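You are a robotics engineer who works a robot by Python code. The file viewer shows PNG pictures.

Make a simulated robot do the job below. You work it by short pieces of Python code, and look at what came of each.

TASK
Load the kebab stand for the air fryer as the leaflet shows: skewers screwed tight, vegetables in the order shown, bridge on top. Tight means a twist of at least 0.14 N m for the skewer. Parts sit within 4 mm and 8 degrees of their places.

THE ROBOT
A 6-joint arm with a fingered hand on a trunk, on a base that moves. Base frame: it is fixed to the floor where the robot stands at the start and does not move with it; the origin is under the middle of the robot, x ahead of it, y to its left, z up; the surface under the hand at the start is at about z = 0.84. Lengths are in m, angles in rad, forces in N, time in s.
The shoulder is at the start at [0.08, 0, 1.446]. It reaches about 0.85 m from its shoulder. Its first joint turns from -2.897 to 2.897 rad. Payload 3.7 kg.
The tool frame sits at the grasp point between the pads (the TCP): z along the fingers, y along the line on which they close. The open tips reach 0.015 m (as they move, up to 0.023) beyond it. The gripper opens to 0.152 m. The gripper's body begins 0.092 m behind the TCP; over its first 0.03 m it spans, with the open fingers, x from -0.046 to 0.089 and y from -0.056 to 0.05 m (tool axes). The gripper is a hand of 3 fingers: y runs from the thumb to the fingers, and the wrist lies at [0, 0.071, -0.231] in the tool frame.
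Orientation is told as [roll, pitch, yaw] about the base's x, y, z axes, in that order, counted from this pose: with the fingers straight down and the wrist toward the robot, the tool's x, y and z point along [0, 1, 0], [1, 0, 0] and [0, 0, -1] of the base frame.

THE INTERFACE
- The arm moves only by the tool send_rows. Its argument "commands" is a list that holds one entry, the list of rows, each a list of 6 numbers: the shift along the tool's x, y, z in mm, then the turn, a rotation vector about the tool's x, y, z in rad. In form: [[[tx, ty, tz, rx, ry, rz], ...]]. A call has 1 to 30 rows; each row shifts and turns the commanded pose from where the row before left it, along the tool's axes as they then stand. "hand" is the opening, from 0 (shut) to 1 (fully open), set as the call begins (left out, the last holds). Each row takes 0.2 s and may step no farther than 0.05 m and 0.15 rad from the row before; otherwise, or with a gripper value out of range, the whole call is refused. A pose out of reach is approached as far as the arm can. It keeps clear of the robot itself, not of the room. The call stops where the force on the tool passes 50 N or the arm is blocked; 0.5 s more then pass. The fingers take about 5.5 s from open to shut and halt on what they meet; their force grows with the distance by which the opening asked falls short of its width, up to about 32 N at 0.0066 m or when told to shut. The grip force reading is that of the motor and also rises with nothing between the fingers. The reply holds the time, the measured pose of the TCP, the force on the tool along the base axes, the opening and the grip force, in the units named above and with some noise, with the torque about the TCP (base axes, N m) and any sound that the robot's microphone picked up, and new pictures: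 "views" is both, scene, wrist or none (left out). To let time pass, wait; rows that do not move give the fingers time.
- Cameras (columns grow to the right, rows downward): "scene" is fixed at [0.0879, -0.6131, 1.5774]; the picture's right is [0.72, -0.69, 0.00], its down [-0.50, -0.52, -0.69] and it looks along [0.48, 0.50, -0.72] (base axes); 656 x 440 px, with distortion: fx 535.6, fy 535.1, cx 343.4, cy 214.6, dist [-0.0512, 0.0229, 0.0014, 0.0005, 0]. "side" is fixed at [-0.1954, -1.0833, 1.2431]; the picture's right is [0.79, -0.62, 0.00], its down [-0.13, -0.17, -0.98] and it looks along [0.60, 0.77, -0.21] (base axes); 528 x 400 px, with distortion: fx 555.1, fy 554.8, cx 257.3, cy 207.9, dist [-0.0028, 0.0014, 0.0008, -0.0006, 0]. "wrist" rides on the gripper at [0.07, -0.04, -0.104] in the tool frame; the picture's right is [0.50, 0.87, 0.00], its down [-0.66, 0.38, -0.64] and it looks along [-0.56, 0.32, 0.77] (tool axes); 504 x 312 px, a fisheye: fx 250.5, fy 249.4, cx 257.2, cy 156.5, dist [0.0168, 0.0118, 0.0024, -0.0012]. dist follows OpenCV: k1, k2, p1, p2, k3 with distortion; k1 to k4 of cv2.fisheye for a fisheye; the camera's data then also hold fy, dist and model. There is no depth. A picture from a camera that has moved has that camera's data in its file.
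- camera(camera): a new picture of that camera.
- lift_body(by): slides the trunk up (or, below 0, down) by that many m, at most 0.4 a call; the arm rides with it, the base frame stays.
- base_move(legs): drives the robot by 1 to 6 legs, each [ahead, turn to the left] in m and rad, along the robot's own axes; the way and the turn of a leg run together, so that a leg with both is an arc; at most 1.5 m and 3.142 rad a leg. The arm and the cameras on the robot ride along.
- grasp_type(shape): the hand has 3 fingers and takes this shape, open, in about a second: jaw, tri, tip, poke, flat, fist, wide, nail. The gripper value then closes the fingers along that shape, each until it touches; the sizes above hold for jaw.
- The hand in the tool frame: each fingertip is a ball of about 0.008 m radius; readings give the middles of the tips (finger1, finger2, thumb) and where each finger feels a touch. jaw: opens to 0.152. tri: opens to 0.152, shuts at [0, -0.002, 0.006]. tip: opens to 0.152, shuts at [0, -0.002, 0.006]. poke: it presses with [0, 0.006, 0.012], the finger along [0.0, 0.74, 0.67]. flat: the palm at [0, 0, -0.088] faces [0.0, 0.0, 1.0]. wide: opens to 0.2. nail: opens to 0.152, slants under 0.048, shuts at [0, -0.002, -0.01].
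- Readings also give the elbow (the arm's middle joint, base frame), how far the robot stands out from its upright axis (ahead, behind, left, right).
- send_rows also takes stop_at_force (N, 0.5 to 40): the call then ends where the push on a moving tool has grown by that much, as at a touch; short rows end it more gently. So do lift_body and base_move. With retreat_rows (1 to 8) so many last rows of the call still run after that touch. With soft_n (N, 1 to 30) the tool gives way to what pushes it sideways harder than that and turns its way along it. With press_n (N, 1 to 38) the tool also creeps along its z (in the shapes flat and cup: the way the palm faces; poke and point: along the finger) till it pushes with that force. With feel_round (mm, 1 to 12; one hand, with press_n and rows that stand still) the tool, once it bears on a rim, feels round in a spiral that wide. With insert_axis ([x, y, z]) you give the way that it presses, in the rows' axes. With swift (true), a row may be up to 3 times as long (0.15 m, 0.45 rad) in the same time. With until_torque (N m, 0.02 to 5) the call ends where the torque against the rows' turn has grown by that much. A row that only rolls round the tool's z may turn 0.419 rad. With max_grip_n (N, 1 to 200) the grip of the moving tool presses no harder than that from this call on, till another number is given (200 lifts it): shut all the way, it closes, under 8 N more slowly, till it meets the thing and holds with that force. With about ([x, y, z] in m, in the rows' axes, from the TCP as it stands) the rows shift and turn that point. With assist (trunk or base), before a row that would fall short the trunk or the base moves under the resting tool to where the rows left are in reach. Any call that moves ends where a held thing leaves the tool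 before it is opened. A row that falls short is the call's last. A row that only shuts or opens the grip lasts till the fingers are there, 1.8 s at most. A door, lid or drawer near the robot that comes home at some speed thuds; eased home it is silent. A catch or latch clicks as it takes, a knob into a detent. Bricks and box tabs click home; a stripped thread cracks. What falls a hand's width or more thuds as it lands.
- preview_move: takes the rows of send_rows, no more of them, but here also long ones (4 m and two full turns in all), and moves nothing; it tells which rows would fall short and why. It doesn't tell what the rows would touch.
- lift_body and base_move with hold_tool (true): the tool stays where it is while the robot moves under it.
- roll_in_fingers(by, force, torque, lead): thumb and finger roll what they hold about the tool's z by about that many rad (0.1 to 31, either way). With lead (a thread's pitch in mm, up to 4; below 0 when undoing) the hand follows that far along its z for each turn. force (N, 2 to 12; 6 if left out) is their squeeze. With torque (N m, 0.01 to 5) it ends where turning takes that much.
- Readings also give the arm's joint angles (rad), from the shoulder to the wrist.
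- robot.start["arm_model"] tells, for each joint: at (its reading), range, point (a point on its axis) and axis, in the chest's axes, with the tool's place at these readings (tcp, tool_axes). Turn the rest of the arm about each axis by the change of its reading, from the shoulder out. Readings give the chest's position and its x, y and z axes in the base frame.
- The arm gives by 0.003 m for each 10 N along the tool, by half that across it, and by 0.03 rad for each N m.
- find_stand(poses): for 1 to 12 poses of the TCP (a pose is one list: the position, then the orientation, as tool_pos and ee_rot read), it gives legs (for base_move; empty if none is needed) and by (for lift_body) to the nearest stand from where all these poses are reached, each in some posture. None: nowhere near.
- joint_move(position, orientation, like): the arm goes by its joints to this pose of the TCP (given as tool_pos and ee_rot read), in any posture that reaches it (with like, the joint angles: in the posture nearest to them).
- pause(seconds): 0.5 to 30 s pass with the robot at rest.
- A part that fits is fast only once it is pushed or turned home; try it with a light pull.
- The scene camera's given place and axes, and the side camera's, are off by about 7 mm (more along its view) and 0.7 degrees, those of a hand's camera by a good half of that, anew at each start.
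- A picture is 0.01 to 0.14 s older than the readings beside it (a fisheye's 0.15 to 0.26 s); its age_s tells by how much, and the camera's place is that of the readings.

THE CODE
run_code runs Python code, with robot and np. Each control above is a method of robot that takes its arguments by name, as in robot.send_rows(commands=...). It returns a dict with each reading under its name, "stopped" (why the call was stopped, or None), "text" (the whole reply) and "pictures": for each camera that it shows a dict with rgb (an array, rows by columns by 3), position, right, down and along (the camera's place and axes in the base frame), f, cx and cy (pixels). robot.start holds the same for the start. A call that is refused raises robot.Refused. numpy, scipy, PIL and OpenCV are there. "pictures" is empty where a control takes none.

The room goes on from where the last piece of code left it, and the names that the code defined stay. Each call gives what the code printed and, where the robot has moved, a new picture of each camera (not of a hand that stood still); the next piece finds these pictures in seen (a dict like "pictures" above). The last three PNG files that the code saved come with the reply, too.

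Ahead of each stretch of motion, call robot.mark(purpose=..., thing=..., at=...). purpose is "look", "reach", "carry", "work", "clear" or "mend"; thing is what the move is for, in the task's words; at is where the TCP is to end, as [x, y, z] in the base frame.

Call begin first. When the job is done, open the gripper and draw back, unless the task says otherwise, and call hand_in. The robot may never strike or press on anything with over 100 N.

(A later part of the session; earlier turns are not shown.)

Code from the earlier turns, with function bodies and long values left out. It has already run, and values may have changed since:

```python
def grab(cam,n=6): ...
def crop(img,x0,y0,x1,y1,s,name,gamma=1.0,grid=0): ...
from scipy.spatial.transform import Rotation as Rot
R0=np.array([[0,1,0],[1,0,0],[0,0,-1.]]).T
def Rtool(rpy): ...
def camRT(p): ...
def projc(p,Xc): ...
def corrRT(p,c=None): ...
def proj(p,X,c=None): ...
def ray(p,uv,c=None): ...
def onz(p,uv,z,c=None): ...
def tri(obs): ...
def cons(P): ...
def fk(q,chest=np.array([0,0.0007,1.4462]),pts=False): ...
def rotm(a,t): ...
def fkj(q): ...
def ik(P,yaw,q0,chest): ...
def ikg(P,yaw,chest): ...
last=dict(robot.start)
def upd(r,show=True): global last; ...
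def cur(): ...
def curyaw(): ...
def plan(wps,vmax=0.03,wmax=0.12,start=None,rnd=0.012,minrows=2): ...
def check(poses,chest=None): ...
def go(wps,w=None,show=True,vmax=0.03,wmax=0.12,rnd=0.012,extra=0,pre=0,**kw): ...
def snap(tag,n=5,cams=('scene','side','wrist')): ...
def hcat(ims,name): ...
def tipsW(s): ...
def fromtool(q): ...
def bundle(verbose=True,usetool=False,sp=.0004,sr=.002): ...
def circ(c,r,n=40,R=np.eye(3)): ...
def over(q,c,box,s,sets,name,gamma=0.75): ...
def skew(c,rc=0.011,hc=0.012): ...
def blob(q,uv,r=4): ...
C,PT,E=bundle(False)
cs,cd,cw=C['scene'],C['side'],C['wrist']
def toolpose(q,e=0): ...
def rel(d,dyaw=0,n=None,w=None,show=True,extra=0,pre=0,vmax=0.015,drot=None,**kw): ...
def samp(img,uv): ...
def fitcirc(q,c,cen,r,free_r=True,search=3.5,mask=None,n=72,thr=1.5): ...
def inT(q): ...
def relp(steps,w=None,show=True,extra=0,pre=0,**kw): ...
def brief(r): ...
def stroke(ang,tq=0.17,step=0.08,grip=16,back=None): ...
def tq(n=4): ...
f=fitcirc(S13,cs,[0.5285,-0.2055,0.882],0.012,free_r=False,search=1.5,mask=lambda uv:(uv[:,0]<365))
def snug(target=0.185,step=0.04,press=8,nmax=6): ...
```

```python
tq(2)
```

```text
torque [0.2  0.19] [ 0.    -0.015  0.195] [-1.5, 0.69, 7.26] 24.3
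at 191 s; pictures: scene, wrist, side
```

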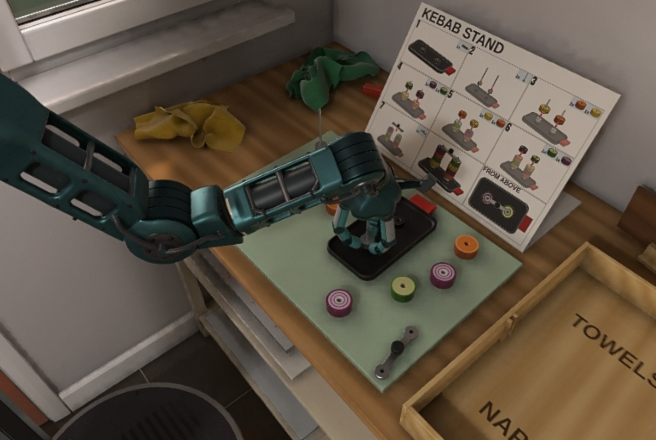

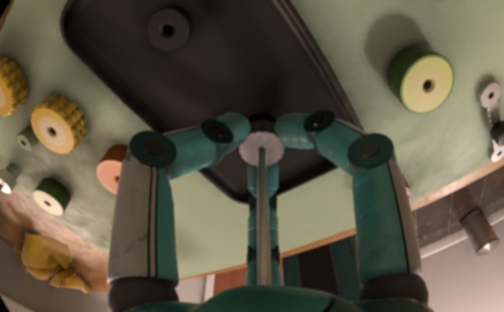

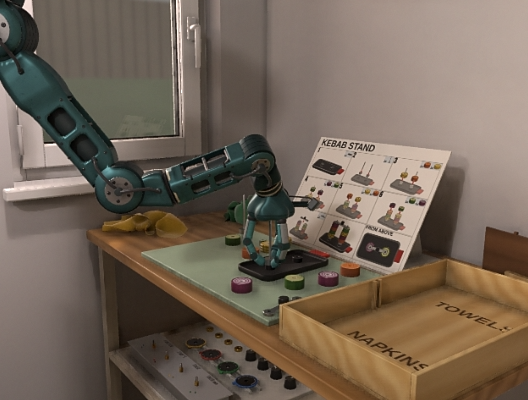

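```python
robot.mark(purpose='clear',thing='first skewer',at=[0.528,-0.204,1.0])
upd(robot.send_rows(commands=[[[0.]*6]],hand=0.036/0.152))
k2=PT['k2c']
wp=[(0.528,-0.2045,1.005,-152),(k2[0],k2[1],1.003,-135),(k2[0],k2[1],0.90,-135)]
rows,poses=plan(wp,vmax=0.033,rnd=0.008)
print(len(rows),check(poses));print([(p.round(3).tolist(),round(np.degrees(y))) for p,R,y in poses])
print(robot.preview_move(commands=[rows])['text'])
```

```text
clock: 192.5
tool_pos: [0.5278, -0.2053, 0.8815]
ee_rot: [-0.003, 0.003, -2.696]
wrist_force: [-0.6, 0.6, -0.1]
mean force: [-0.43, 0.24, 1.02]
ft_torque: [-0.01, -0.01, -0.02]
grip_width: 0.037
grasp_force: 0.0
fingertips: [[0.0223, 0.0133, 0.006], [-0.0216, 0.0131, 0.0057], [-0.0002, -0.0261, 0.0062]]
joint angles: [0.552, 0.497, 0.0, 1.428, 0.574, -1.511, 2.234]
joints allow a turn about the tool's z of: [0.698, -1.047]
chest position: [0.0002, -0.0009, 1.3367]
17 [0.46, 0.4, 0.31, 0.23, 0.17, 0.18, 0.2, 0.22, 0.25, 0.29, 0.32, 0.37, 0.43, 0.51, 0.6, 0.65, 0.66]
[([0.528, -0.205, 0.892], -154), ([0.528, -0.205, 0.914], -154), ([0.528, -0.205, 0.947], -153), ([0.528, -0.205, 0.979], -153), ([0.533, -0.194, 1.005], -151), ([0.547, -0.165, 1.005], -149), ([0.56, -0.135, 1.004], -147), ([0.574, -0.106, 1.004], -145), ([0.588, -0.076, 1.004], -143), ([0.602, -0.047, 1.004], -141), ([0.615, -0.017, 1.003], -139), ([0.629, 0.012, 1.003], -137), ([0.642, 0.04, 0.997], -135), ([0.642, 0.041, 0.965], -135), ([0.642, 0.041, 0.933], -135), ([0.642, 0.041, 0.911], -135), ([0.642, 0.041, 0.9], -135)]
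every row is in reach
fingertips at the last pose, as now bent (base frame): [[0.652, 0.015, 0.888], [0.621, 0.047, 0.888], [0.665, 0.058, 0.888]]
at 193 s; pictures: scene, wrist, side
```

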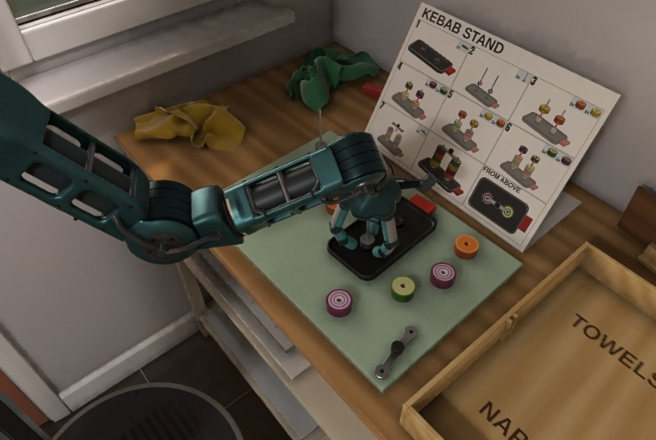

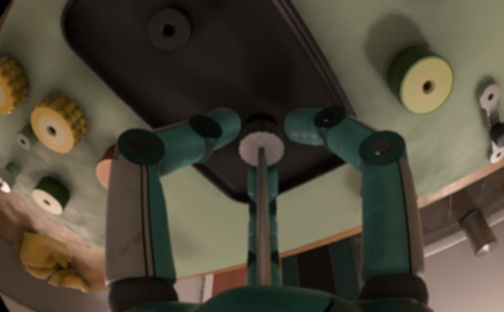

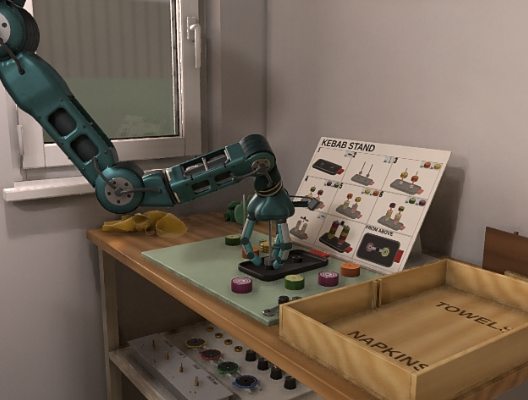

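```python
import re,ast
def pvtips(row):
    t=robot.preview_move(commands=[[row]])['text'];return np.array(ast.literal_eval(re.search(r'\(base frame\): (\[\[.*\]\])',t).group(1)))
def cmdpose():
    a=[pvtips(r).mean(0) for r in ([0,0,1000,0,0,0],[0,0,-1000,0,0,0],[1000,0,0,0,0,0],[-1000,0,0,0,0,0])]
    z=a[0]-a[1];z/=np.linalg.norm(z);x=a[2]-a[3];x-=z*(x@z);x/=np.linalg.norm(x);R=np.array([x,np.cross(z,x),z]).T
    return np.mean(a,0)-R@np.mean(last['fingertips'],0),R
pc,Rc=cmdpose();print(pc,Rot.from_matrix(Rc@R0.T).as_euler('xyz'),pvtips([0]*6).mean(0))
```

```text
[ 0.52804668 -0.20484057  0.87538419] [-0.00696197 -0.00155505 -2.70849858] [ 0.52833333 -0.20466667  0.86933333]
at 193 s; pictures: scene, wrist, side
```

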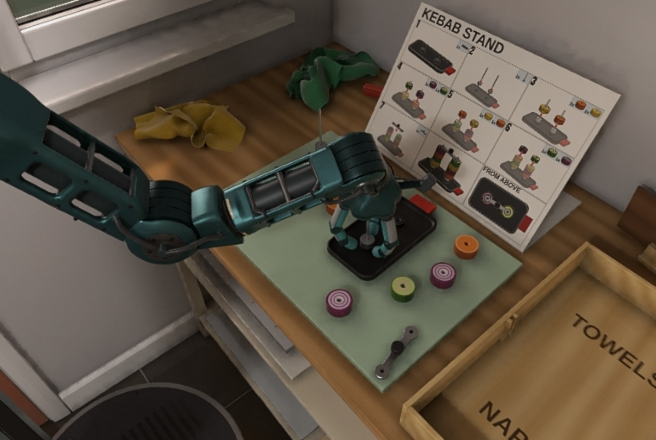

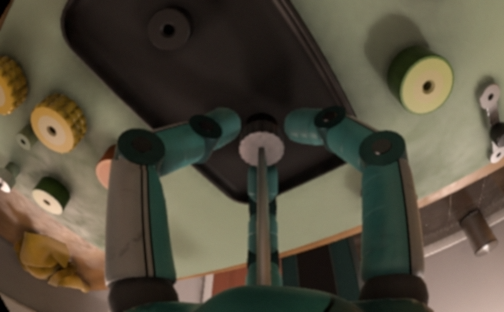

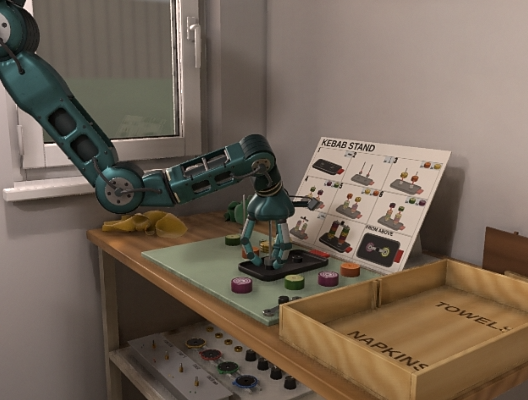

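```python
def cur(): return cmdpose()
robot.mark(purpose='reach',thing='second skewer',at=[float(k2[0]),float(k2[1]),0.879])
go(wp,vmax=0.03,rnd=0.009)
snap(15)
p,Rt=toolpose(W15);print(p,Rot.from_matrix(Rt@R0.T).as_euler('xyz'),cmdpose()[0])
rodmask=lambda uv:~((abs(uv[:,0]-263)<8)&(uv[:,1]>uv[:,1].mean()))
f=fitcirc(W15,cw,k2,0.012,mask=rodmask);print(f,k2)
over(W15,cw,(200,70,330,290),5,[circ(f[0],f[1]),[np.r_[p[:2],k2[2]]]],'a.png')
hcat([crop(S15['rgb'],320,180,445,290,6,'b.png',0.6,10),crop(D15['rgb'],250,205,310,275,10,'b.png',0.6,10)],'b.png')
```

```text
clock: 196.8
tool_pos: [0.6413, 0.0417, 0.8996]
ee_rot: [-0.001, -0.002, -2.355]
wrist_force: [0.8, -0.2, -0.8]
ft_torque: [0.0, 0.03, 0.01]
grip_width: 0.0373
grasp_force: 0.1
fingertips: [[0.0231, 0.0135, 0.0061], [-0.0233, 0.0129, 0.0054], [-0.0002, -0.0261, 0.0062]]
joint angles: [0.016, 0.714, 0.0, 1.101, 0.496, -1.323, 2.339]
joints allow a turn about the tool's z of: [0.524, -0.873]
chest position: [0.0001, -0.001, 1.3367]
[0.6420411  0.04164765 0.89944087] [ 0.00114395 -0.00051317 -2.35449104] [0.64258068 0.04122649 0.89990003]
(array([0.64272177, 0.0418937 , 0.87747189]), np.float64(0.012077516924628223), 60, 0.15361606575247358) [0.64249627 0.04128945 0.87747189]
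at 197 s; pictures: scene, wrist, side, a.png, b.png
```

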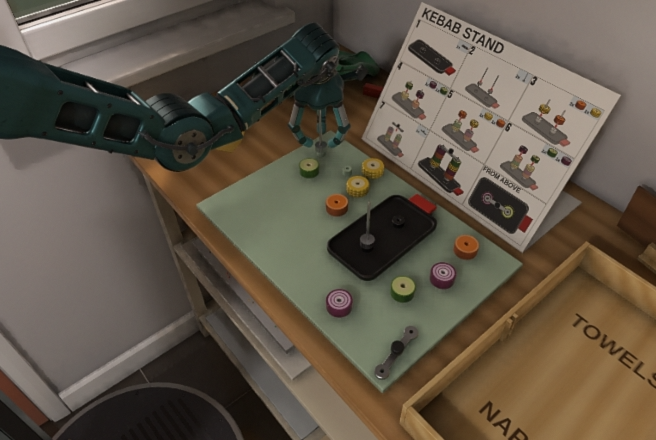

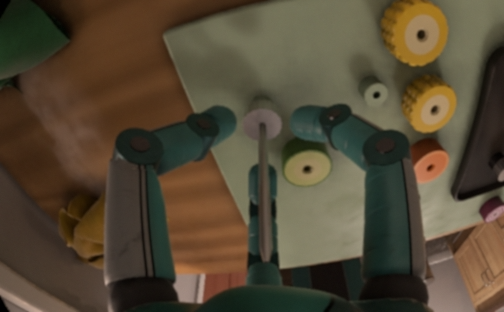

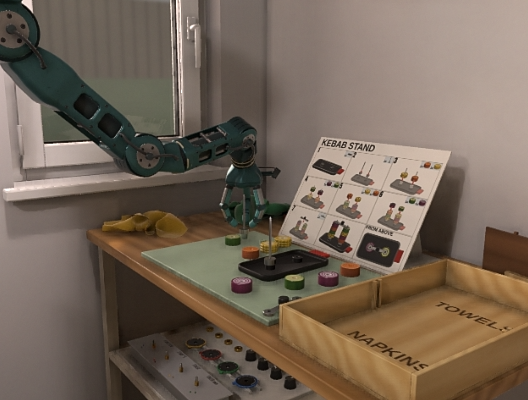

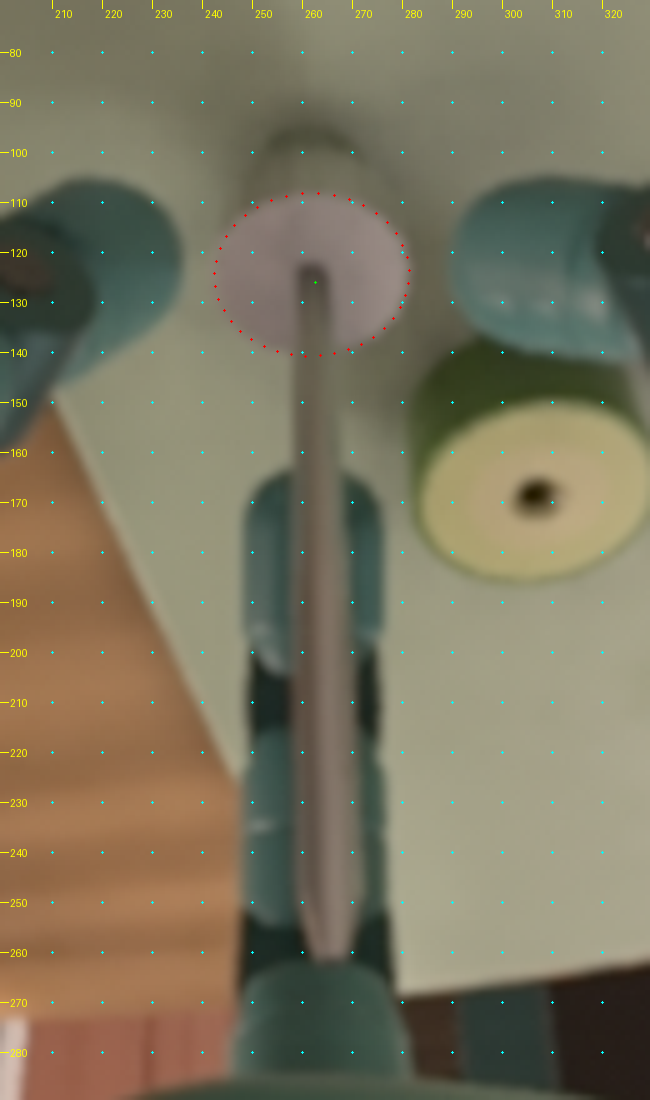

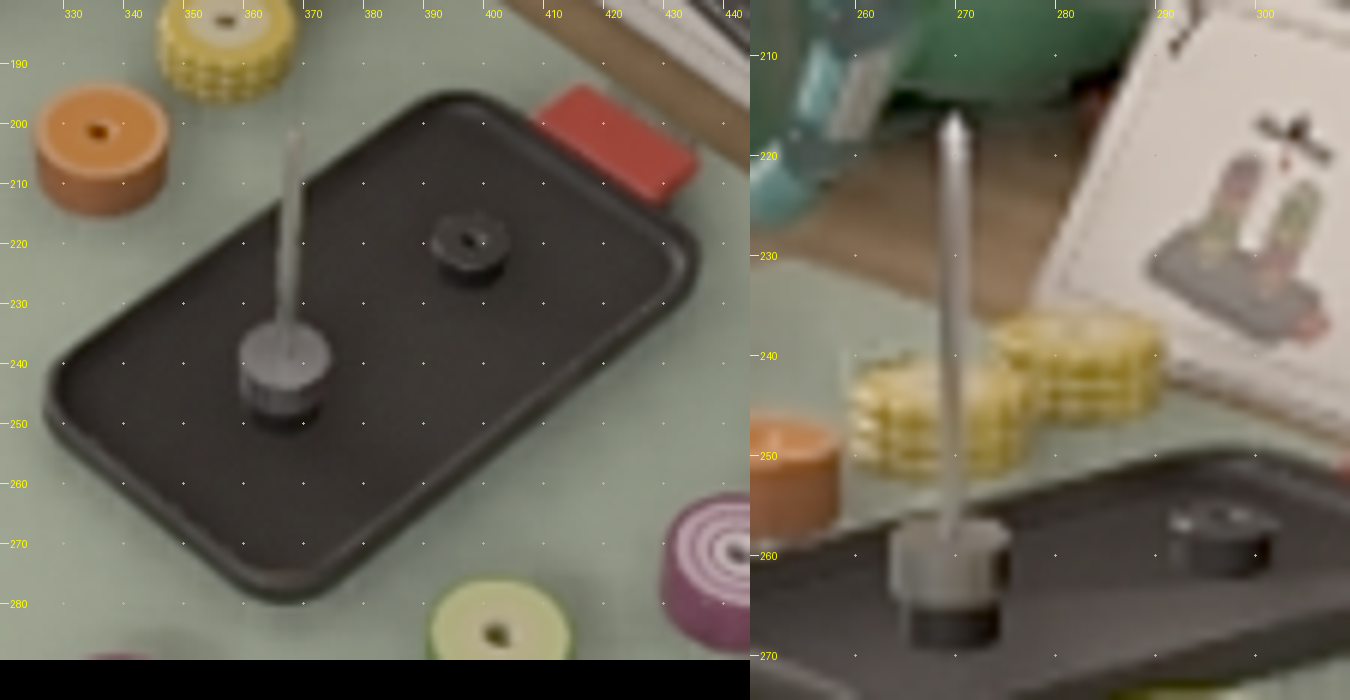

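```python
brief(rel([0.0007,0.0003,-0.0205],n=5,stop_at_force=3,w=0.032,show=False))
brief(upd(robot.send_rows(commands=[[[0.]*6]],hand=0,max_grip_n=16),False));print(last.get('touch'))
assert 0.018<last['grip_width']<0.027
bB=PT['bB']
robot.mark(purpose='carry',thing='second skewer',at=[float(bB[0]),float(bB[1]),0.886])
brief(rel([0,0,0.012],n=3,stop_at_force=8,show=False))
assert not last['stopped']
p0=cmdpose()[0]
go([(p0[0],p0[1],0.918,-135),(bB[0],bB[1],0.918,-120),(bB[0],bB[1],0.902,-120)],vmax=0.026,rnd=0.008)
snap(16)
p,Rt=toolpose(W16);print(p,Rot.from_matrix(Rt@R0.T).as_euler('xyz'),cmdpose()[0])
print('collar',fitcirc(inT(W16),cw,[0,0,0.0],0.012,mask=rodmask))
stud=p+Rt@[-0.0005,0.0002,0.02];print('stud',stud)
b=fitcirc(W16,cw,[bB[0],bB[1],0.868],0.0106,free_r=False,mask=lambda uv:uv[:,1]<117,search=2.5);print('boss',b)
c0=[stud[0],stud[1],0.868]
over(W16,cw,(220,80,310,180),10,[circ(c0,0.0106),circ(c0,0.004,16),circ(b[0],b[1])],'a.png',0.6)
hcat([crop(S16['rgb'],355,175,425,240,10,'b.png',0.6,10),crop(D16['rgb'],260,205,325,270,11,'b.png',0.6,10)],'b.png')
```

```text
{'clock': 198.9, 'tool_pos': [0.6428, 0.042, 0.8797], 'ee_rot': [-0.001, -0.002, -2.355], 'wrist_force': [0.0, -0.1, -0.2], 'mean force': None, 'ft_torque': [0.01, 0.03, 0.0], 'grip_width': 0.0324, 'grasp_force': 0.1, 'stopped': None} ["joints allow a turn about the tool's z of: [0.524, -0.698]"]
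{'clock': 200.1, 'tool_pos': [0.6431, 0.042, 0.8797], 'ee_rot': [-0.001, -0.002, -2.355], 'wrist_force': [-0.9, -0.5, -0.3], 'mean force': [-0.18, 0.04, 0.0], 'ft_torque': [0.04, 0.01, -0.01], 'grip_width': 0.0217, 'grasp_force': 15.8, 'stopped': None} ["joints allow a turn about the tool's z of: [0.524, -0.698]"]
[[0.0092, 0.0061, 0.0043], [-0.0122, 0.0061, 0.0054], [0.0, -0.0119, 0.004]]
{'clock': 201.2, 'tool_pos': [0.6442, 0.0408, 0.8913], 'ee_rot': [-0.001, -0.002, -2.355], 'wrist_force': [0.3, -0.1, 0.1], 'mean force': None, 'ft_torque': [0.0, 0.02, -0.02], 'grip_width': 0.0217, 'grasp_force': 16.0, 'stopped': None} ["joints allow a turn about the tool's z of: [0.524, -0.698]"]
clock: 204.2
tool_pos: [0.6076, -0.2023, 0.9013]
ee_rot: [-0.002, -0.006, -2.098]
wrist_force: [0.1, 0.9, -0.8]
ft_torque: [0.02, 0.02, 0.02]
grip_width: 0.0216
grasp_force: 16.2
fingertips: [[0.0144, 0.0093, 0.0048], [-0.0156, 0.0089, 0.0053], [-0.0002, -0.0169, 0.0065]]
touch: [[0.0102, 0.0066, 0.0045], [-0.0121, 0.0061, 0.0051], [-0.0001, -0.0121, 0.0049]]
joint angles: [0.49, 0.937, 0.0, 0.651, 0.693, -1.562, 1.611]
joints allow a turn about the tool's z of: [1.222, -0.175]
chest position: [0.0005, -0.0008, 1.3367]
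[ 0.60936726 -0.20278104  0.90071067] [-0.00028586 -0.00473942 -2.09835774] [ 0.60862079 -0.20277464  0.90195   ]
collar (array([-0.0010712 ,  0.00052344,  0.        ]), np.float64(0.012294947424008877), 52, 0.22001708557423375)
stud [ 0.60878189 -0.20278116  0.88071198]
boss (array([ 0.61042416, -0.2044711 ,  0.868     ]), 0.0106, 33, 0.4258086375201607)
at 204 s; pictures: scene, wrist, side, a.png, b.png
```

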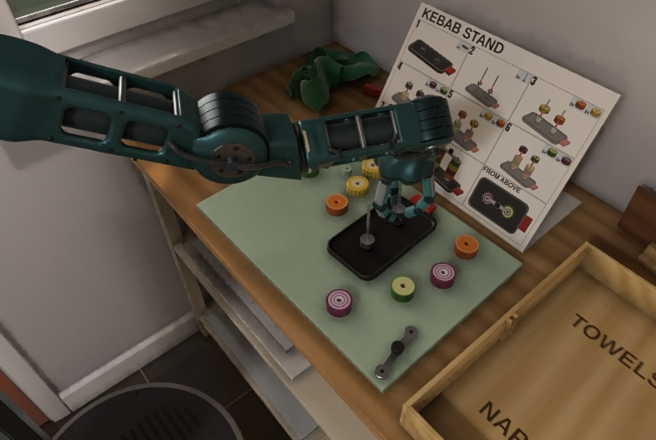

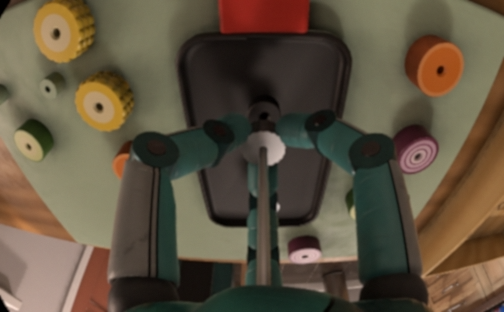

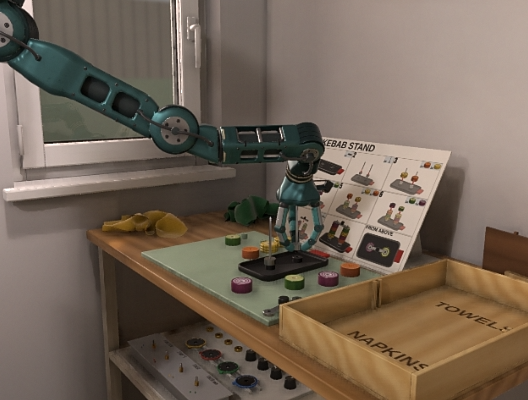

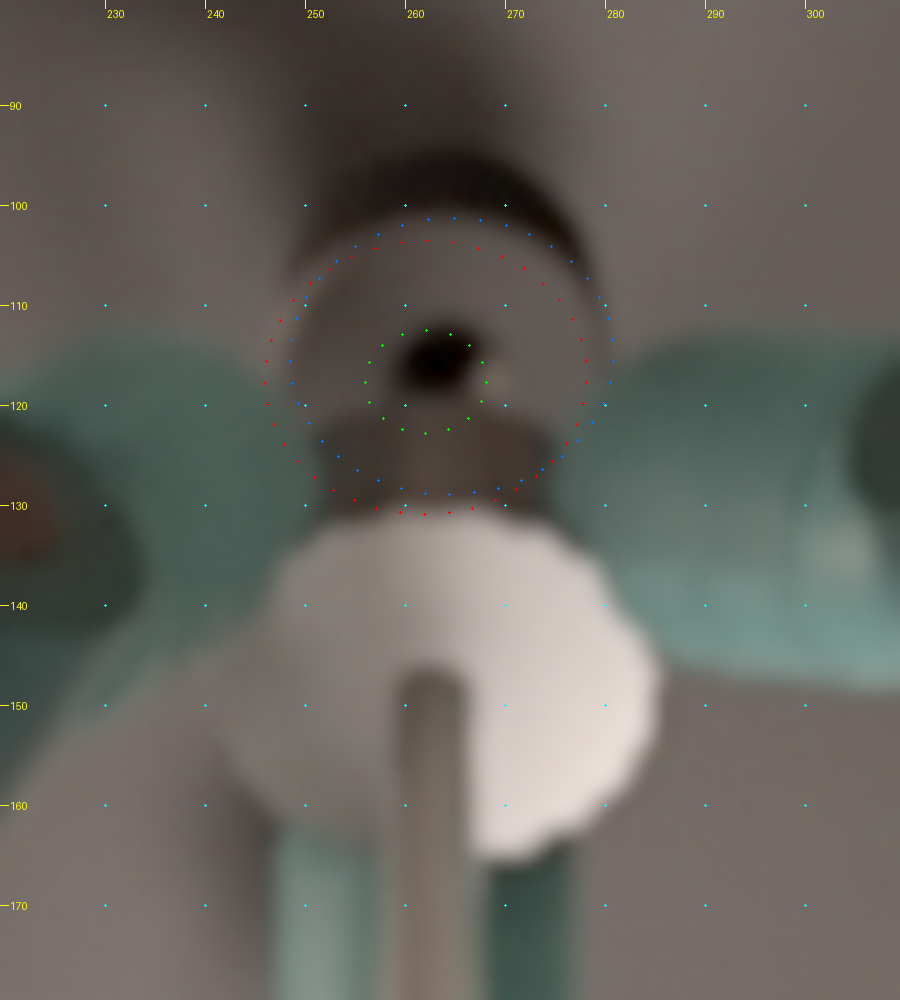

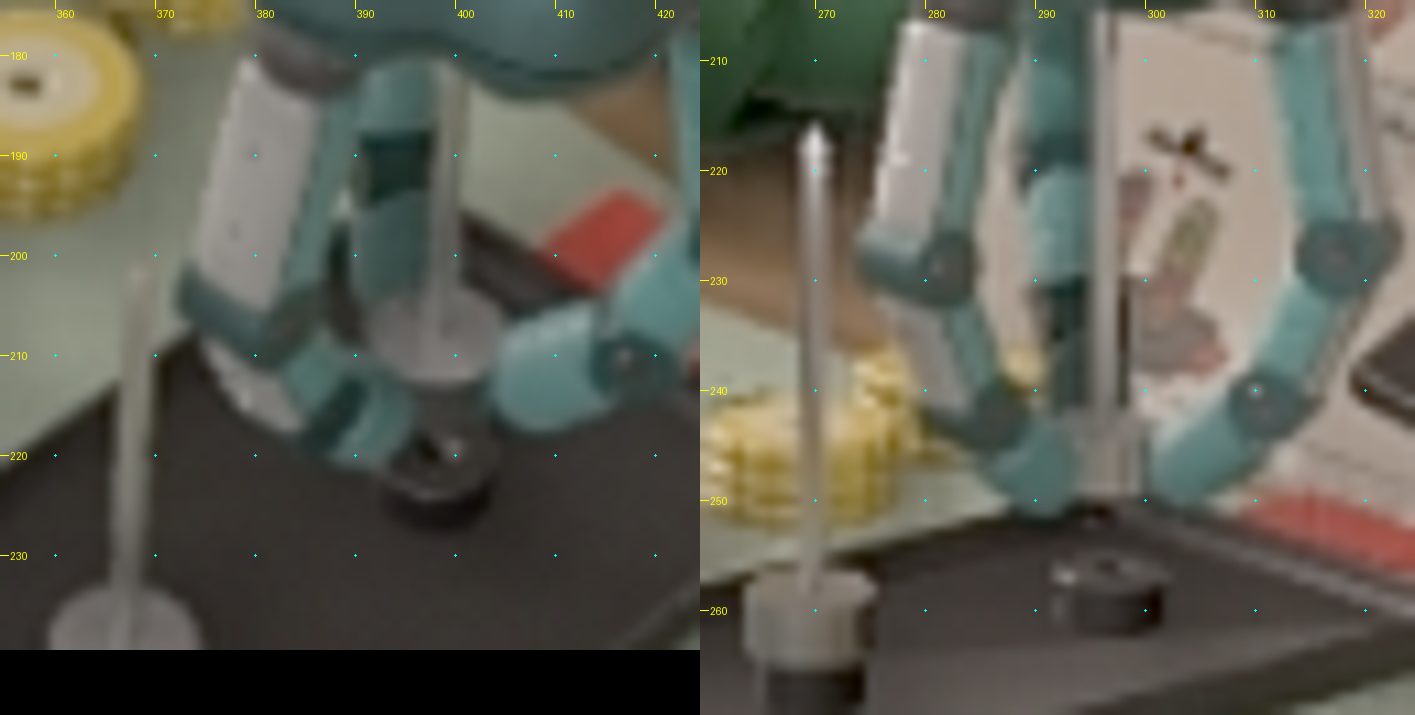

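```python
relp([(0.7,-0.6,-3.5),(0.6,-0.6,-3.5),(0,0,-3.5)]+[(0,0,-1.2)]*8,stop_at_force=3)
snap(17)
p,Rt=toolpose(W17);print(p,Rot.from_matrix(Rt@R0.T).as_euler('xyz'),cmdpose()[0])
stud=p+Rt@[-0.0005,0.0002,0.02];print('stud',stud)
c0=np.array([stud[0],stud[1],0.868])
hcat([over(W17,cw,(230,90,300,180),8,[circ(c0,0.0106),circ(c0-[0,0,0.011],0.0106)],'b.png',0.6),crop(S17['rgb'],380,185,420,240,12,'b.png',0.6,10),crop(D17['rgb'],280,220,315,270,12,'b.png',0.6,10)],'b.png')
f=fitcirc(S17,cs,[bB[0],bB[1],0.886],0.012,free_r=False,search=1.5);print(f,proj(S17,f[0],cs))
```

```text
clock: 206.2
tool_pos: [0.6094, -0.2046, 0.8864]
ee_rot: [-0.004, -0.006, -2.098]
wrist_force: [-0.2, 2.6, -3.7]
ft_torque: [0.06, -0.03, -0.01]
grip_width: 0.0216
grasp_force: 16.3
fingertips: [[0.0144, 0.0093, 0.0048], [-0.0156, 0.0089, 0.0053], [-0.0002, -0.0169, 0.0065]]
touch: [[0.0096, 0.0062, 0.0054], [-0.0119, 0.0056, 0.0043], [-0.0006, -0.0119, 0.0056]]
joint angles: [0.49, 0.981, 0.0, 0.501, 0.696, -1.482, 1.545]
joints allow a turn about the tool's z of: [1.222, 0.0]
chest position: [0.0007, -0.0007, 1.3366]
stopped in row 8: the force on the tool changed by as much as was asked; the commanded pose now lies on the row's line, as far along as the tool got
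[ 0.61000276 -0.20385284  0.88521773] [-0.00353289 -0.00424778 -2.096065  ] [ 0.60962081 -0.20385806  0.8882    ]
stud [ 0.60936615 -0.20381322  0.86522065]
(array([ 0.6085378 , -0.20329877,  0.886     ]), 0.012, 67, 0.23140230322886385) [[398.86950563 213.13147186]]
at 206 s; pictures: scene, wrist, side, b.png
```

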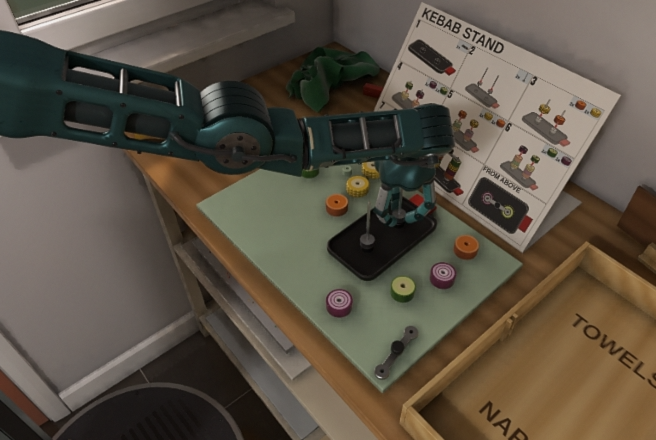

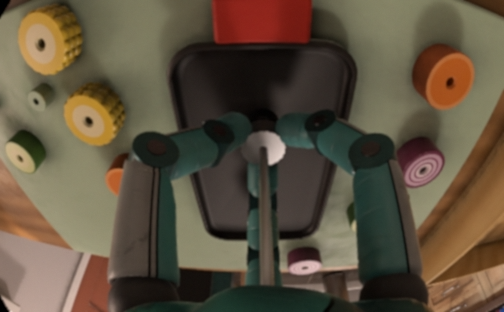

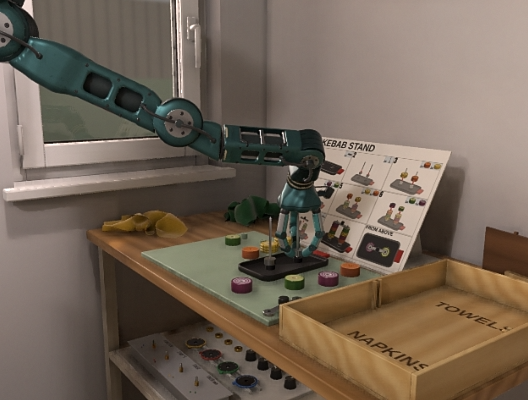

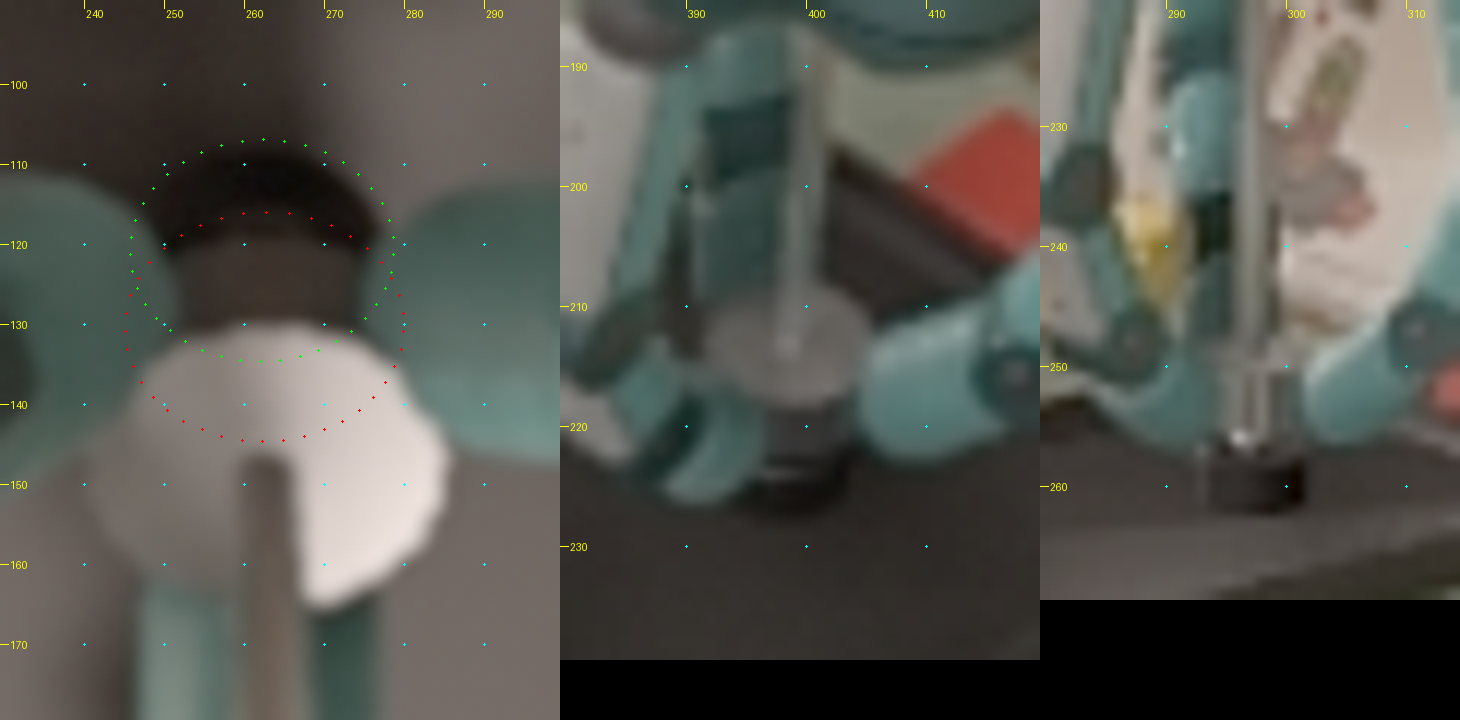

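```python
robot.mark(purpose='work',thing='second skewer',at=[0.609,-0.2033,0.882])
relp([(-0.2,0.6,-2.0,-0.06)]+[(0,0,-0.02,-0.13)]*9,until_torque=0.18)
print(cmdpose()[0])
ys=list(range(-215,-79,5))
for ch in [(0,0,1.28),(0,0,1.25),(0,0,1.23)]:
    print(ch);print('      '+''.join('|' if y%30==0 else ' ' for y in ys))
    for nm,P_ in [('bB',[.609,-.203,.883]),('bBhi',[.609,-.203,1.005]),('o2',[.651,-.3225,.868]),('o2hi',[.651,-.3225,1.0])]:
        s=''
        for y in ys:
            q,e,m=ikg(P_,np.radians(y),np.array(ch)); s+='x' if e>1e-4 else ('-' if m<0.03 else str(min(9,int(m*10))))
        print(f'{nm:6s}'+s)
```

```text
clock: 208.7
tool_pos: [0.6078, -0.2051, 0.8867]
ee_rot: [-0.001, 0.003, 2.956]
wrist_force: [-2.3, -0.8, 0.3]
ft_torque: [-0.02, -0.02, 0.01]
grip_width: 0.0214
grasp_force: 15.8
fingertips: [[0.0149, 0.0089, 0.0059], [-0.0156, 0.0089, 0.0053], [0.0004, -0.0172, 0.0054]]
touch: [[0.0099, 0.0073, 0.007], [-0.0118, 0.0061, 0.0053], [0.0001, -0.0118, 0.0057]]
joint angles: [0.394, 0.649, 0.0, 1.171, 0.148, -1.133, 2.916]
joints allow a turn about the tool's z of: [0.0, -1.222]
chest position: [-0.0002, -0.0012, 1.3367]
[ 0.60901089 -0.20296803  0.88620003]
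(0, 0, 1.28)
       |     |     |     |     |  
bB    -----012345555444333322xxxxx
bBhi  ------012332222111100------x
o2    xxxxxxxxxxxxxxxxxxxxxxxxxxxx
o2hi  ---0123443xxxxxxxxxxxxxxxxxx
(0, 0, 1.25)
       |     |     |     |     |  
bB    -----01234454443332222111xxx
bBhi  ------01222221111000--------
o2    ---12xxxxxxxxxxxxxxxxxxxxxxx
o2hi  ---0123454xxxxxxxxxxxxxxxxxx
(0, 0, 1.23)
       |     |     |     |     |  
bB    -----012234444333222111111xx
bBhi  ------0122221111000---------
o2    ---0232xxxxxxxxxxxxxxxxxxxxx
o2hi  ---0123454xxxxxxxxxxxxxxxxxx
at 209 s; pictures: scene, wrist, side
```

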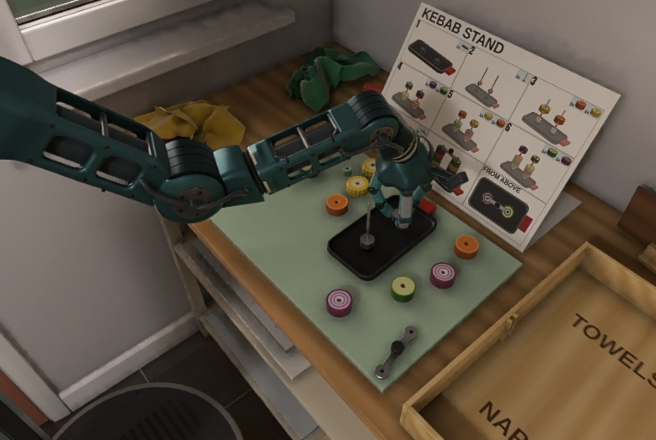

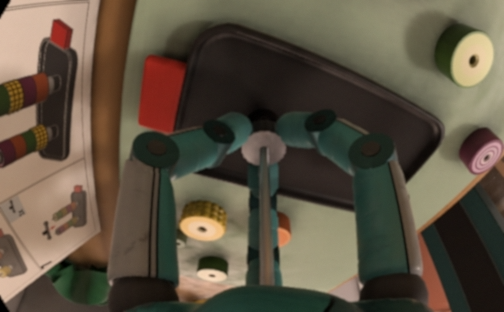

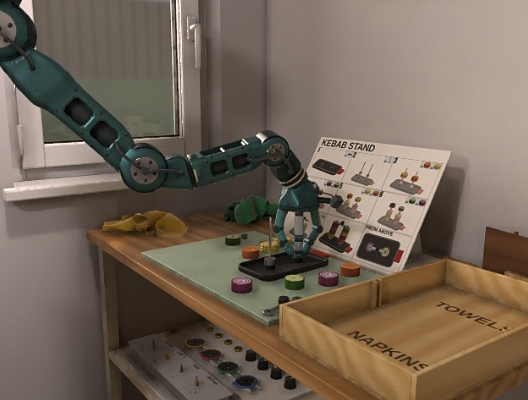

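```python
ch=np.array([0,0,1.237])
for P_,y in [([.609,-.203,.883],-187),([.609,-.203,.883],-90),([.651,-.3225,.868],-192),([.609,-.203,1.005],-170)]:
    q,e,m=ikg(P_,np.radians(y),ch);print(y,round(m,2),e<1e-4,fk(q,ch,True)[2][3].round(3))
brief(upd(robot.send_rows(commands=[[[0.]*6]+[[0,0,-0.75,0,0,-0.2]]*4],hand=0.031/0.152),False))
upd(robot.lift_body(by=-0.1,hold_tool=True,stop_at_force=10))
pc,Rc=cmdpose();print(pc,Rot.from_matrix(Rc@R0.T).as_euler('xyz'))
snap(18)
p,Rt=toolpose(W18);print(p,fitcirc(W18,cw,[bB[0],bB[1],0.886],0.012,mask=rodmask))
f=fitcirc(S18,cs,[bB[0],bB[1],0.886],0.012,free_r=False,search=1.5);print(f,proj(S17,f[0],cs))
hcat([crop(W18['rgb'],220,80,310,300,4,'b.png',0.6,10),crop(S18['rgb'],320,170,445,290,6,'b.png',0.6,10)],'b.png')
```

```text
-187 0.1 True [ 0.316 -0.1    1.009]
-90 0.12 False [ 0.381 -0.156  1.182]
-192 0.29 True [ 0.359 -0.171  1.133]
-170 0.25 True [ 0.352 -0.127  1.071]
{'clock': 210.9, 'tool_pos': [0.6084, -0.2034, 0.8909], 'ee_rot': [0.002, 0.003, -2.527], 'wrist_force': [0.1, 0.4, 0.2], 'mean force': None, 'ft_torque': [-0.01, -0.01, -0.02], 'grip_width': 0.0326, 'grasp_force': 0.0, 'stopped': None} ["joints allow a turn about the tool's z of: [0.873, -0.524]"]
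clock: 217.6
tool_pos: [0.609, -0.2033, 0.89]
ee_rot: [0.004, 0.002, -2.527]
wrist_force: [0.8, 0.3, 0.1]
ft_torque: [0.03, -0.02, 0.02]
grip_width: 0.0326
grasp_force: 0.0
fingertips: [[0.0196, 0.0113, 0.0058], [-0.0195, 0.0113, 0.0064], [0.0003, -0.0224, 0.0063]]
joint angles: [0.478, 0.845, 0.0, 1.173, 0.609, -1.634, 2.208]
chest position: [0.0008, 0.0005, 1.239]
[ 0.60897717 -0.20310269  0.88991667] [ 0.          0.         -2.52419084]
[ 0.60978204 -0.2026034   0.89029237] (array([ 0.60856195, -0.2021121 ,  0.886     ]), np.float64(0.012486552733608691), 63, 0.13732243269378042)
(array([ 0.60826409, -0.20305798,  0.886     ]), 0.012, 67, 0.21386796334078456) [[398.66281557 213.1374749 ]]
at 218 s; pictures: scene, wrist, side, b.png
```

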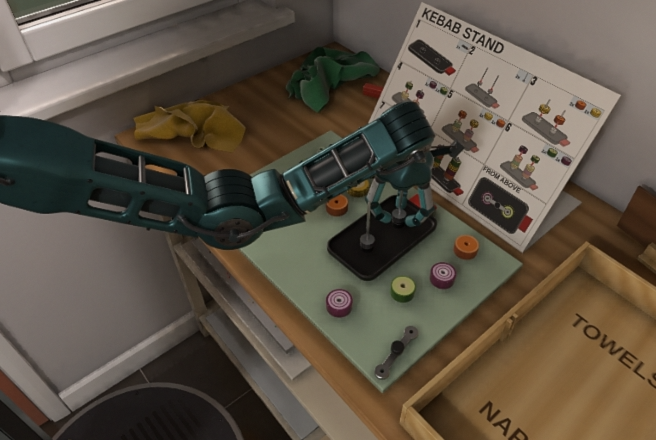

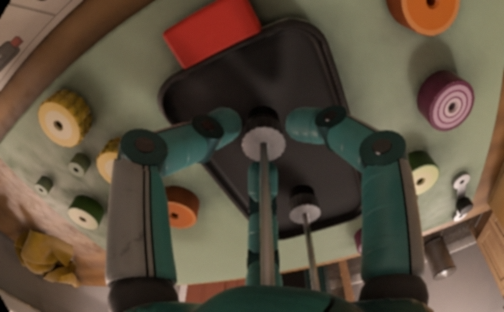

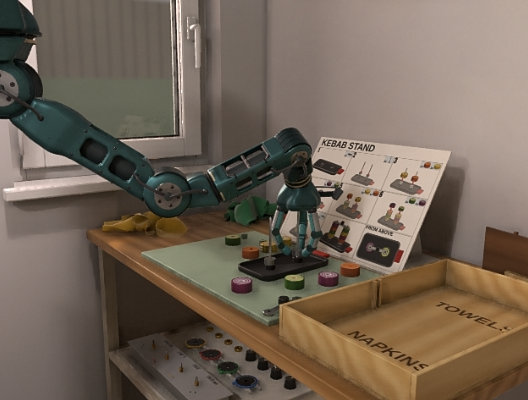

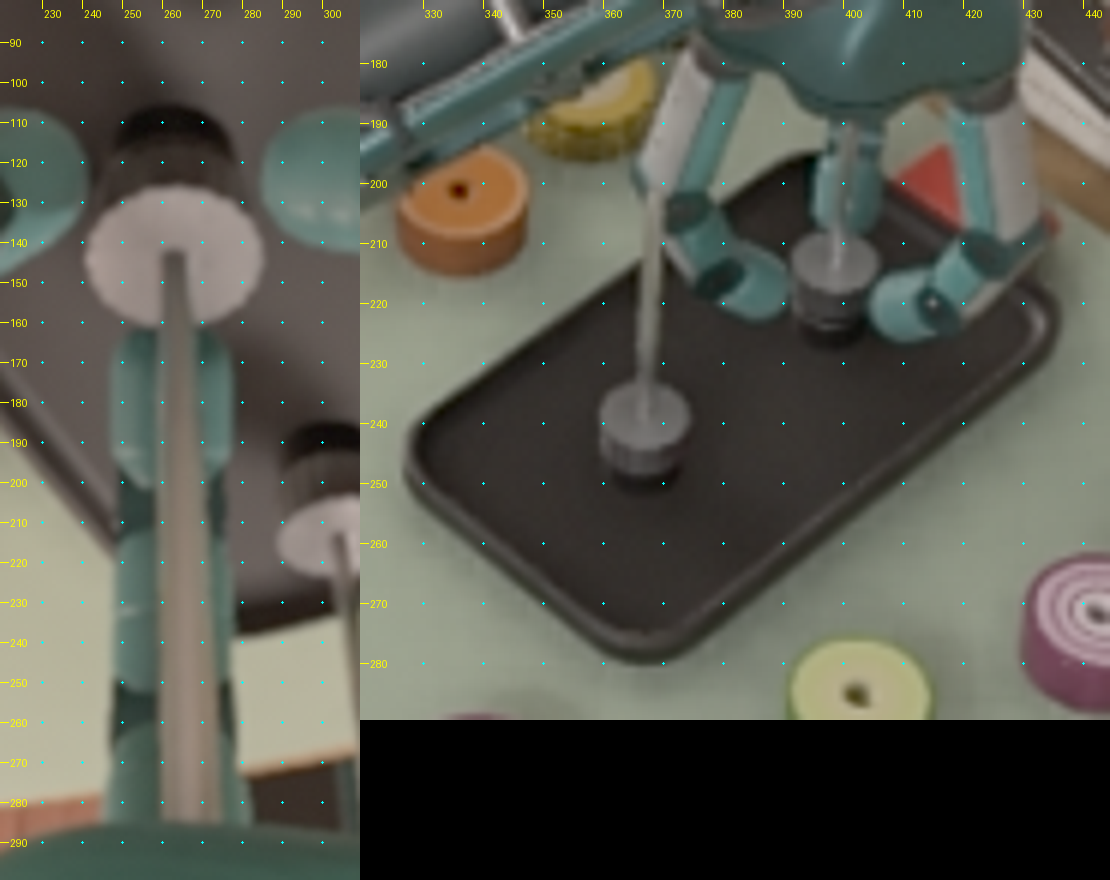

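```python
turned=1.23
def strokeB(step=0.2,press=None,y0=-98,y1=-188,grip=16,tqs=0.17):
    global turned
    pc,Rc=cmdpose();yc=Rot.from_matrix(Rc@R0.T).as_euler('xyz')[2];yc-=2*np.pi*(yc>1)
    tgt=np.array([0.6085,-0.2030,0.8870-turned/6283.])
    back=np.radians(y0)-yc;nb=int(np.ceil(back/0.27));d=(tgt-pc)*1000
    # small centring shift goes with the opening row; the back-turn is a pure roll
    rows=[[float(x) for x in np.r_[Rc.T@d*0,0,0,0]]]+[[0,0,float(-d[2]/nb),0,0,float(-back/nb)]]*nb
    if np.linalg.norm(d[:2])>0.45: rows.insert(1,[float(x) for x in np.r_[(Rc.T@d)[:2],0,0,0,0]])
    t=robot.preview_move(commands=[rows])['text'];assert t.startswith('every'),t
    r=upd(robot.send_rows(commands=[rows],hand=0.030/0.152),False)
    if r['stopped']: print(r['text']);return r
    r=upd(robot.send_rows(commands=[[[0.]*6]],hand=0,max_grip_n=grip),False);ya=curyaw()
    ang=np.radians(y0-y1);n=int(np.ceil(ang/step));kw={} if press is None else {'press_n':press}
    r=upd(robot.send_rows(commands=[[[0,0,float(ang/n/6.283),0,0,float(ang/n)]]*n],until_torque=tqs,**kw),False)
    turned+=ya-curyaw();print(round(turned,2),end=' ');brief(r)
    return r
for i in range(4):
    r=strokeB()
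    if r['stopped'] or abs(r['ft_torque'][2])>0.1: print(r['text']);break
snap(19)
f=fitcirc(S19,cs,[bB[0],bB[1],0.886],0.012,free_r=False,search=1.5,mask=lambda uv:uv[:,0]<397);print(f,proj(S17,f[0],cs))
hcat([crop(W19['rgb'],220,80,310,220,5,'b.png',0.6,10),crop(S19['rgb'],320,170,445,290,6,'b.png',0.6,10)],'b.png')
```

```text
2.81 {'clock': 222.7, 'tool_pos': [0.6069, -0.2034, 0.8849], 'ee_rot': [-0.003, -0.002, 3.0], 'wrist_force': [0.6, -1.1, 0.3], 'mean force': None, 'ft_torque': [0.0, -0.02, 0.06], 'grip_width': 0.0196, 'grasp_force': 11.8, 'stopped': None} ["joints allow a turn about the tool's z of: [0.0, -1.571]"]
4.39 {'clock': 229.2, 'tool_pos': [0.6081, -0.2037, 0.8856], 'ee_rot': [0.0, -0.001, 2.996], 'wrist_force': [0.7, -1.4, 0.0], 'mean force': None, 'ft_torque': [-0.04, -0.05, 0.08], 'grip_width': 0.0225, 'grasp_force': 16.1, 'stopped': None} ["joints allow a turn about the tool's z of: [0.0, -1.745]"]
5.96 {'clock': 236.3, 'tool_pos': [0.6087, -0.2033, 0.8858], 'ee_rot': [0.0, 0.004, 2.997], 'wrist_force': [-3.6, -1.0, -0.5], 'mean force': None, 'ft_torque': [-0.01, 0.02, 0.06], 'grip_width': 0.0207, 'grasp_force': 15.9, 'stopped': None} ["joints allow a turn about the tool's z of: [0.0, -1.571]"]
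7.53 {'clock': 243.7, 'tool_pos': [0.6088, -0.202, 0.8858], 'ee_rot': [-0.002, 0.004, 3.002], 'wrist_force': [1.6, 0.4, 0.5], 'mean force': None, 'ft_torque': [-0.02, -0.04, 0.05], 'grip_width': 0.0219, 'grasp_force': 12.3, 'stopped': None} ["joints allow a turn about the tool's z of: [0.0, -1.745]"]
(array([ 0.60814601, -0.20381982,  0.886     ]), 0.012, 28, 0.22474526703526146) [[398.93806464 213.39870467]]
at 244 s; pictures: scene, wrist, side, b.png
```

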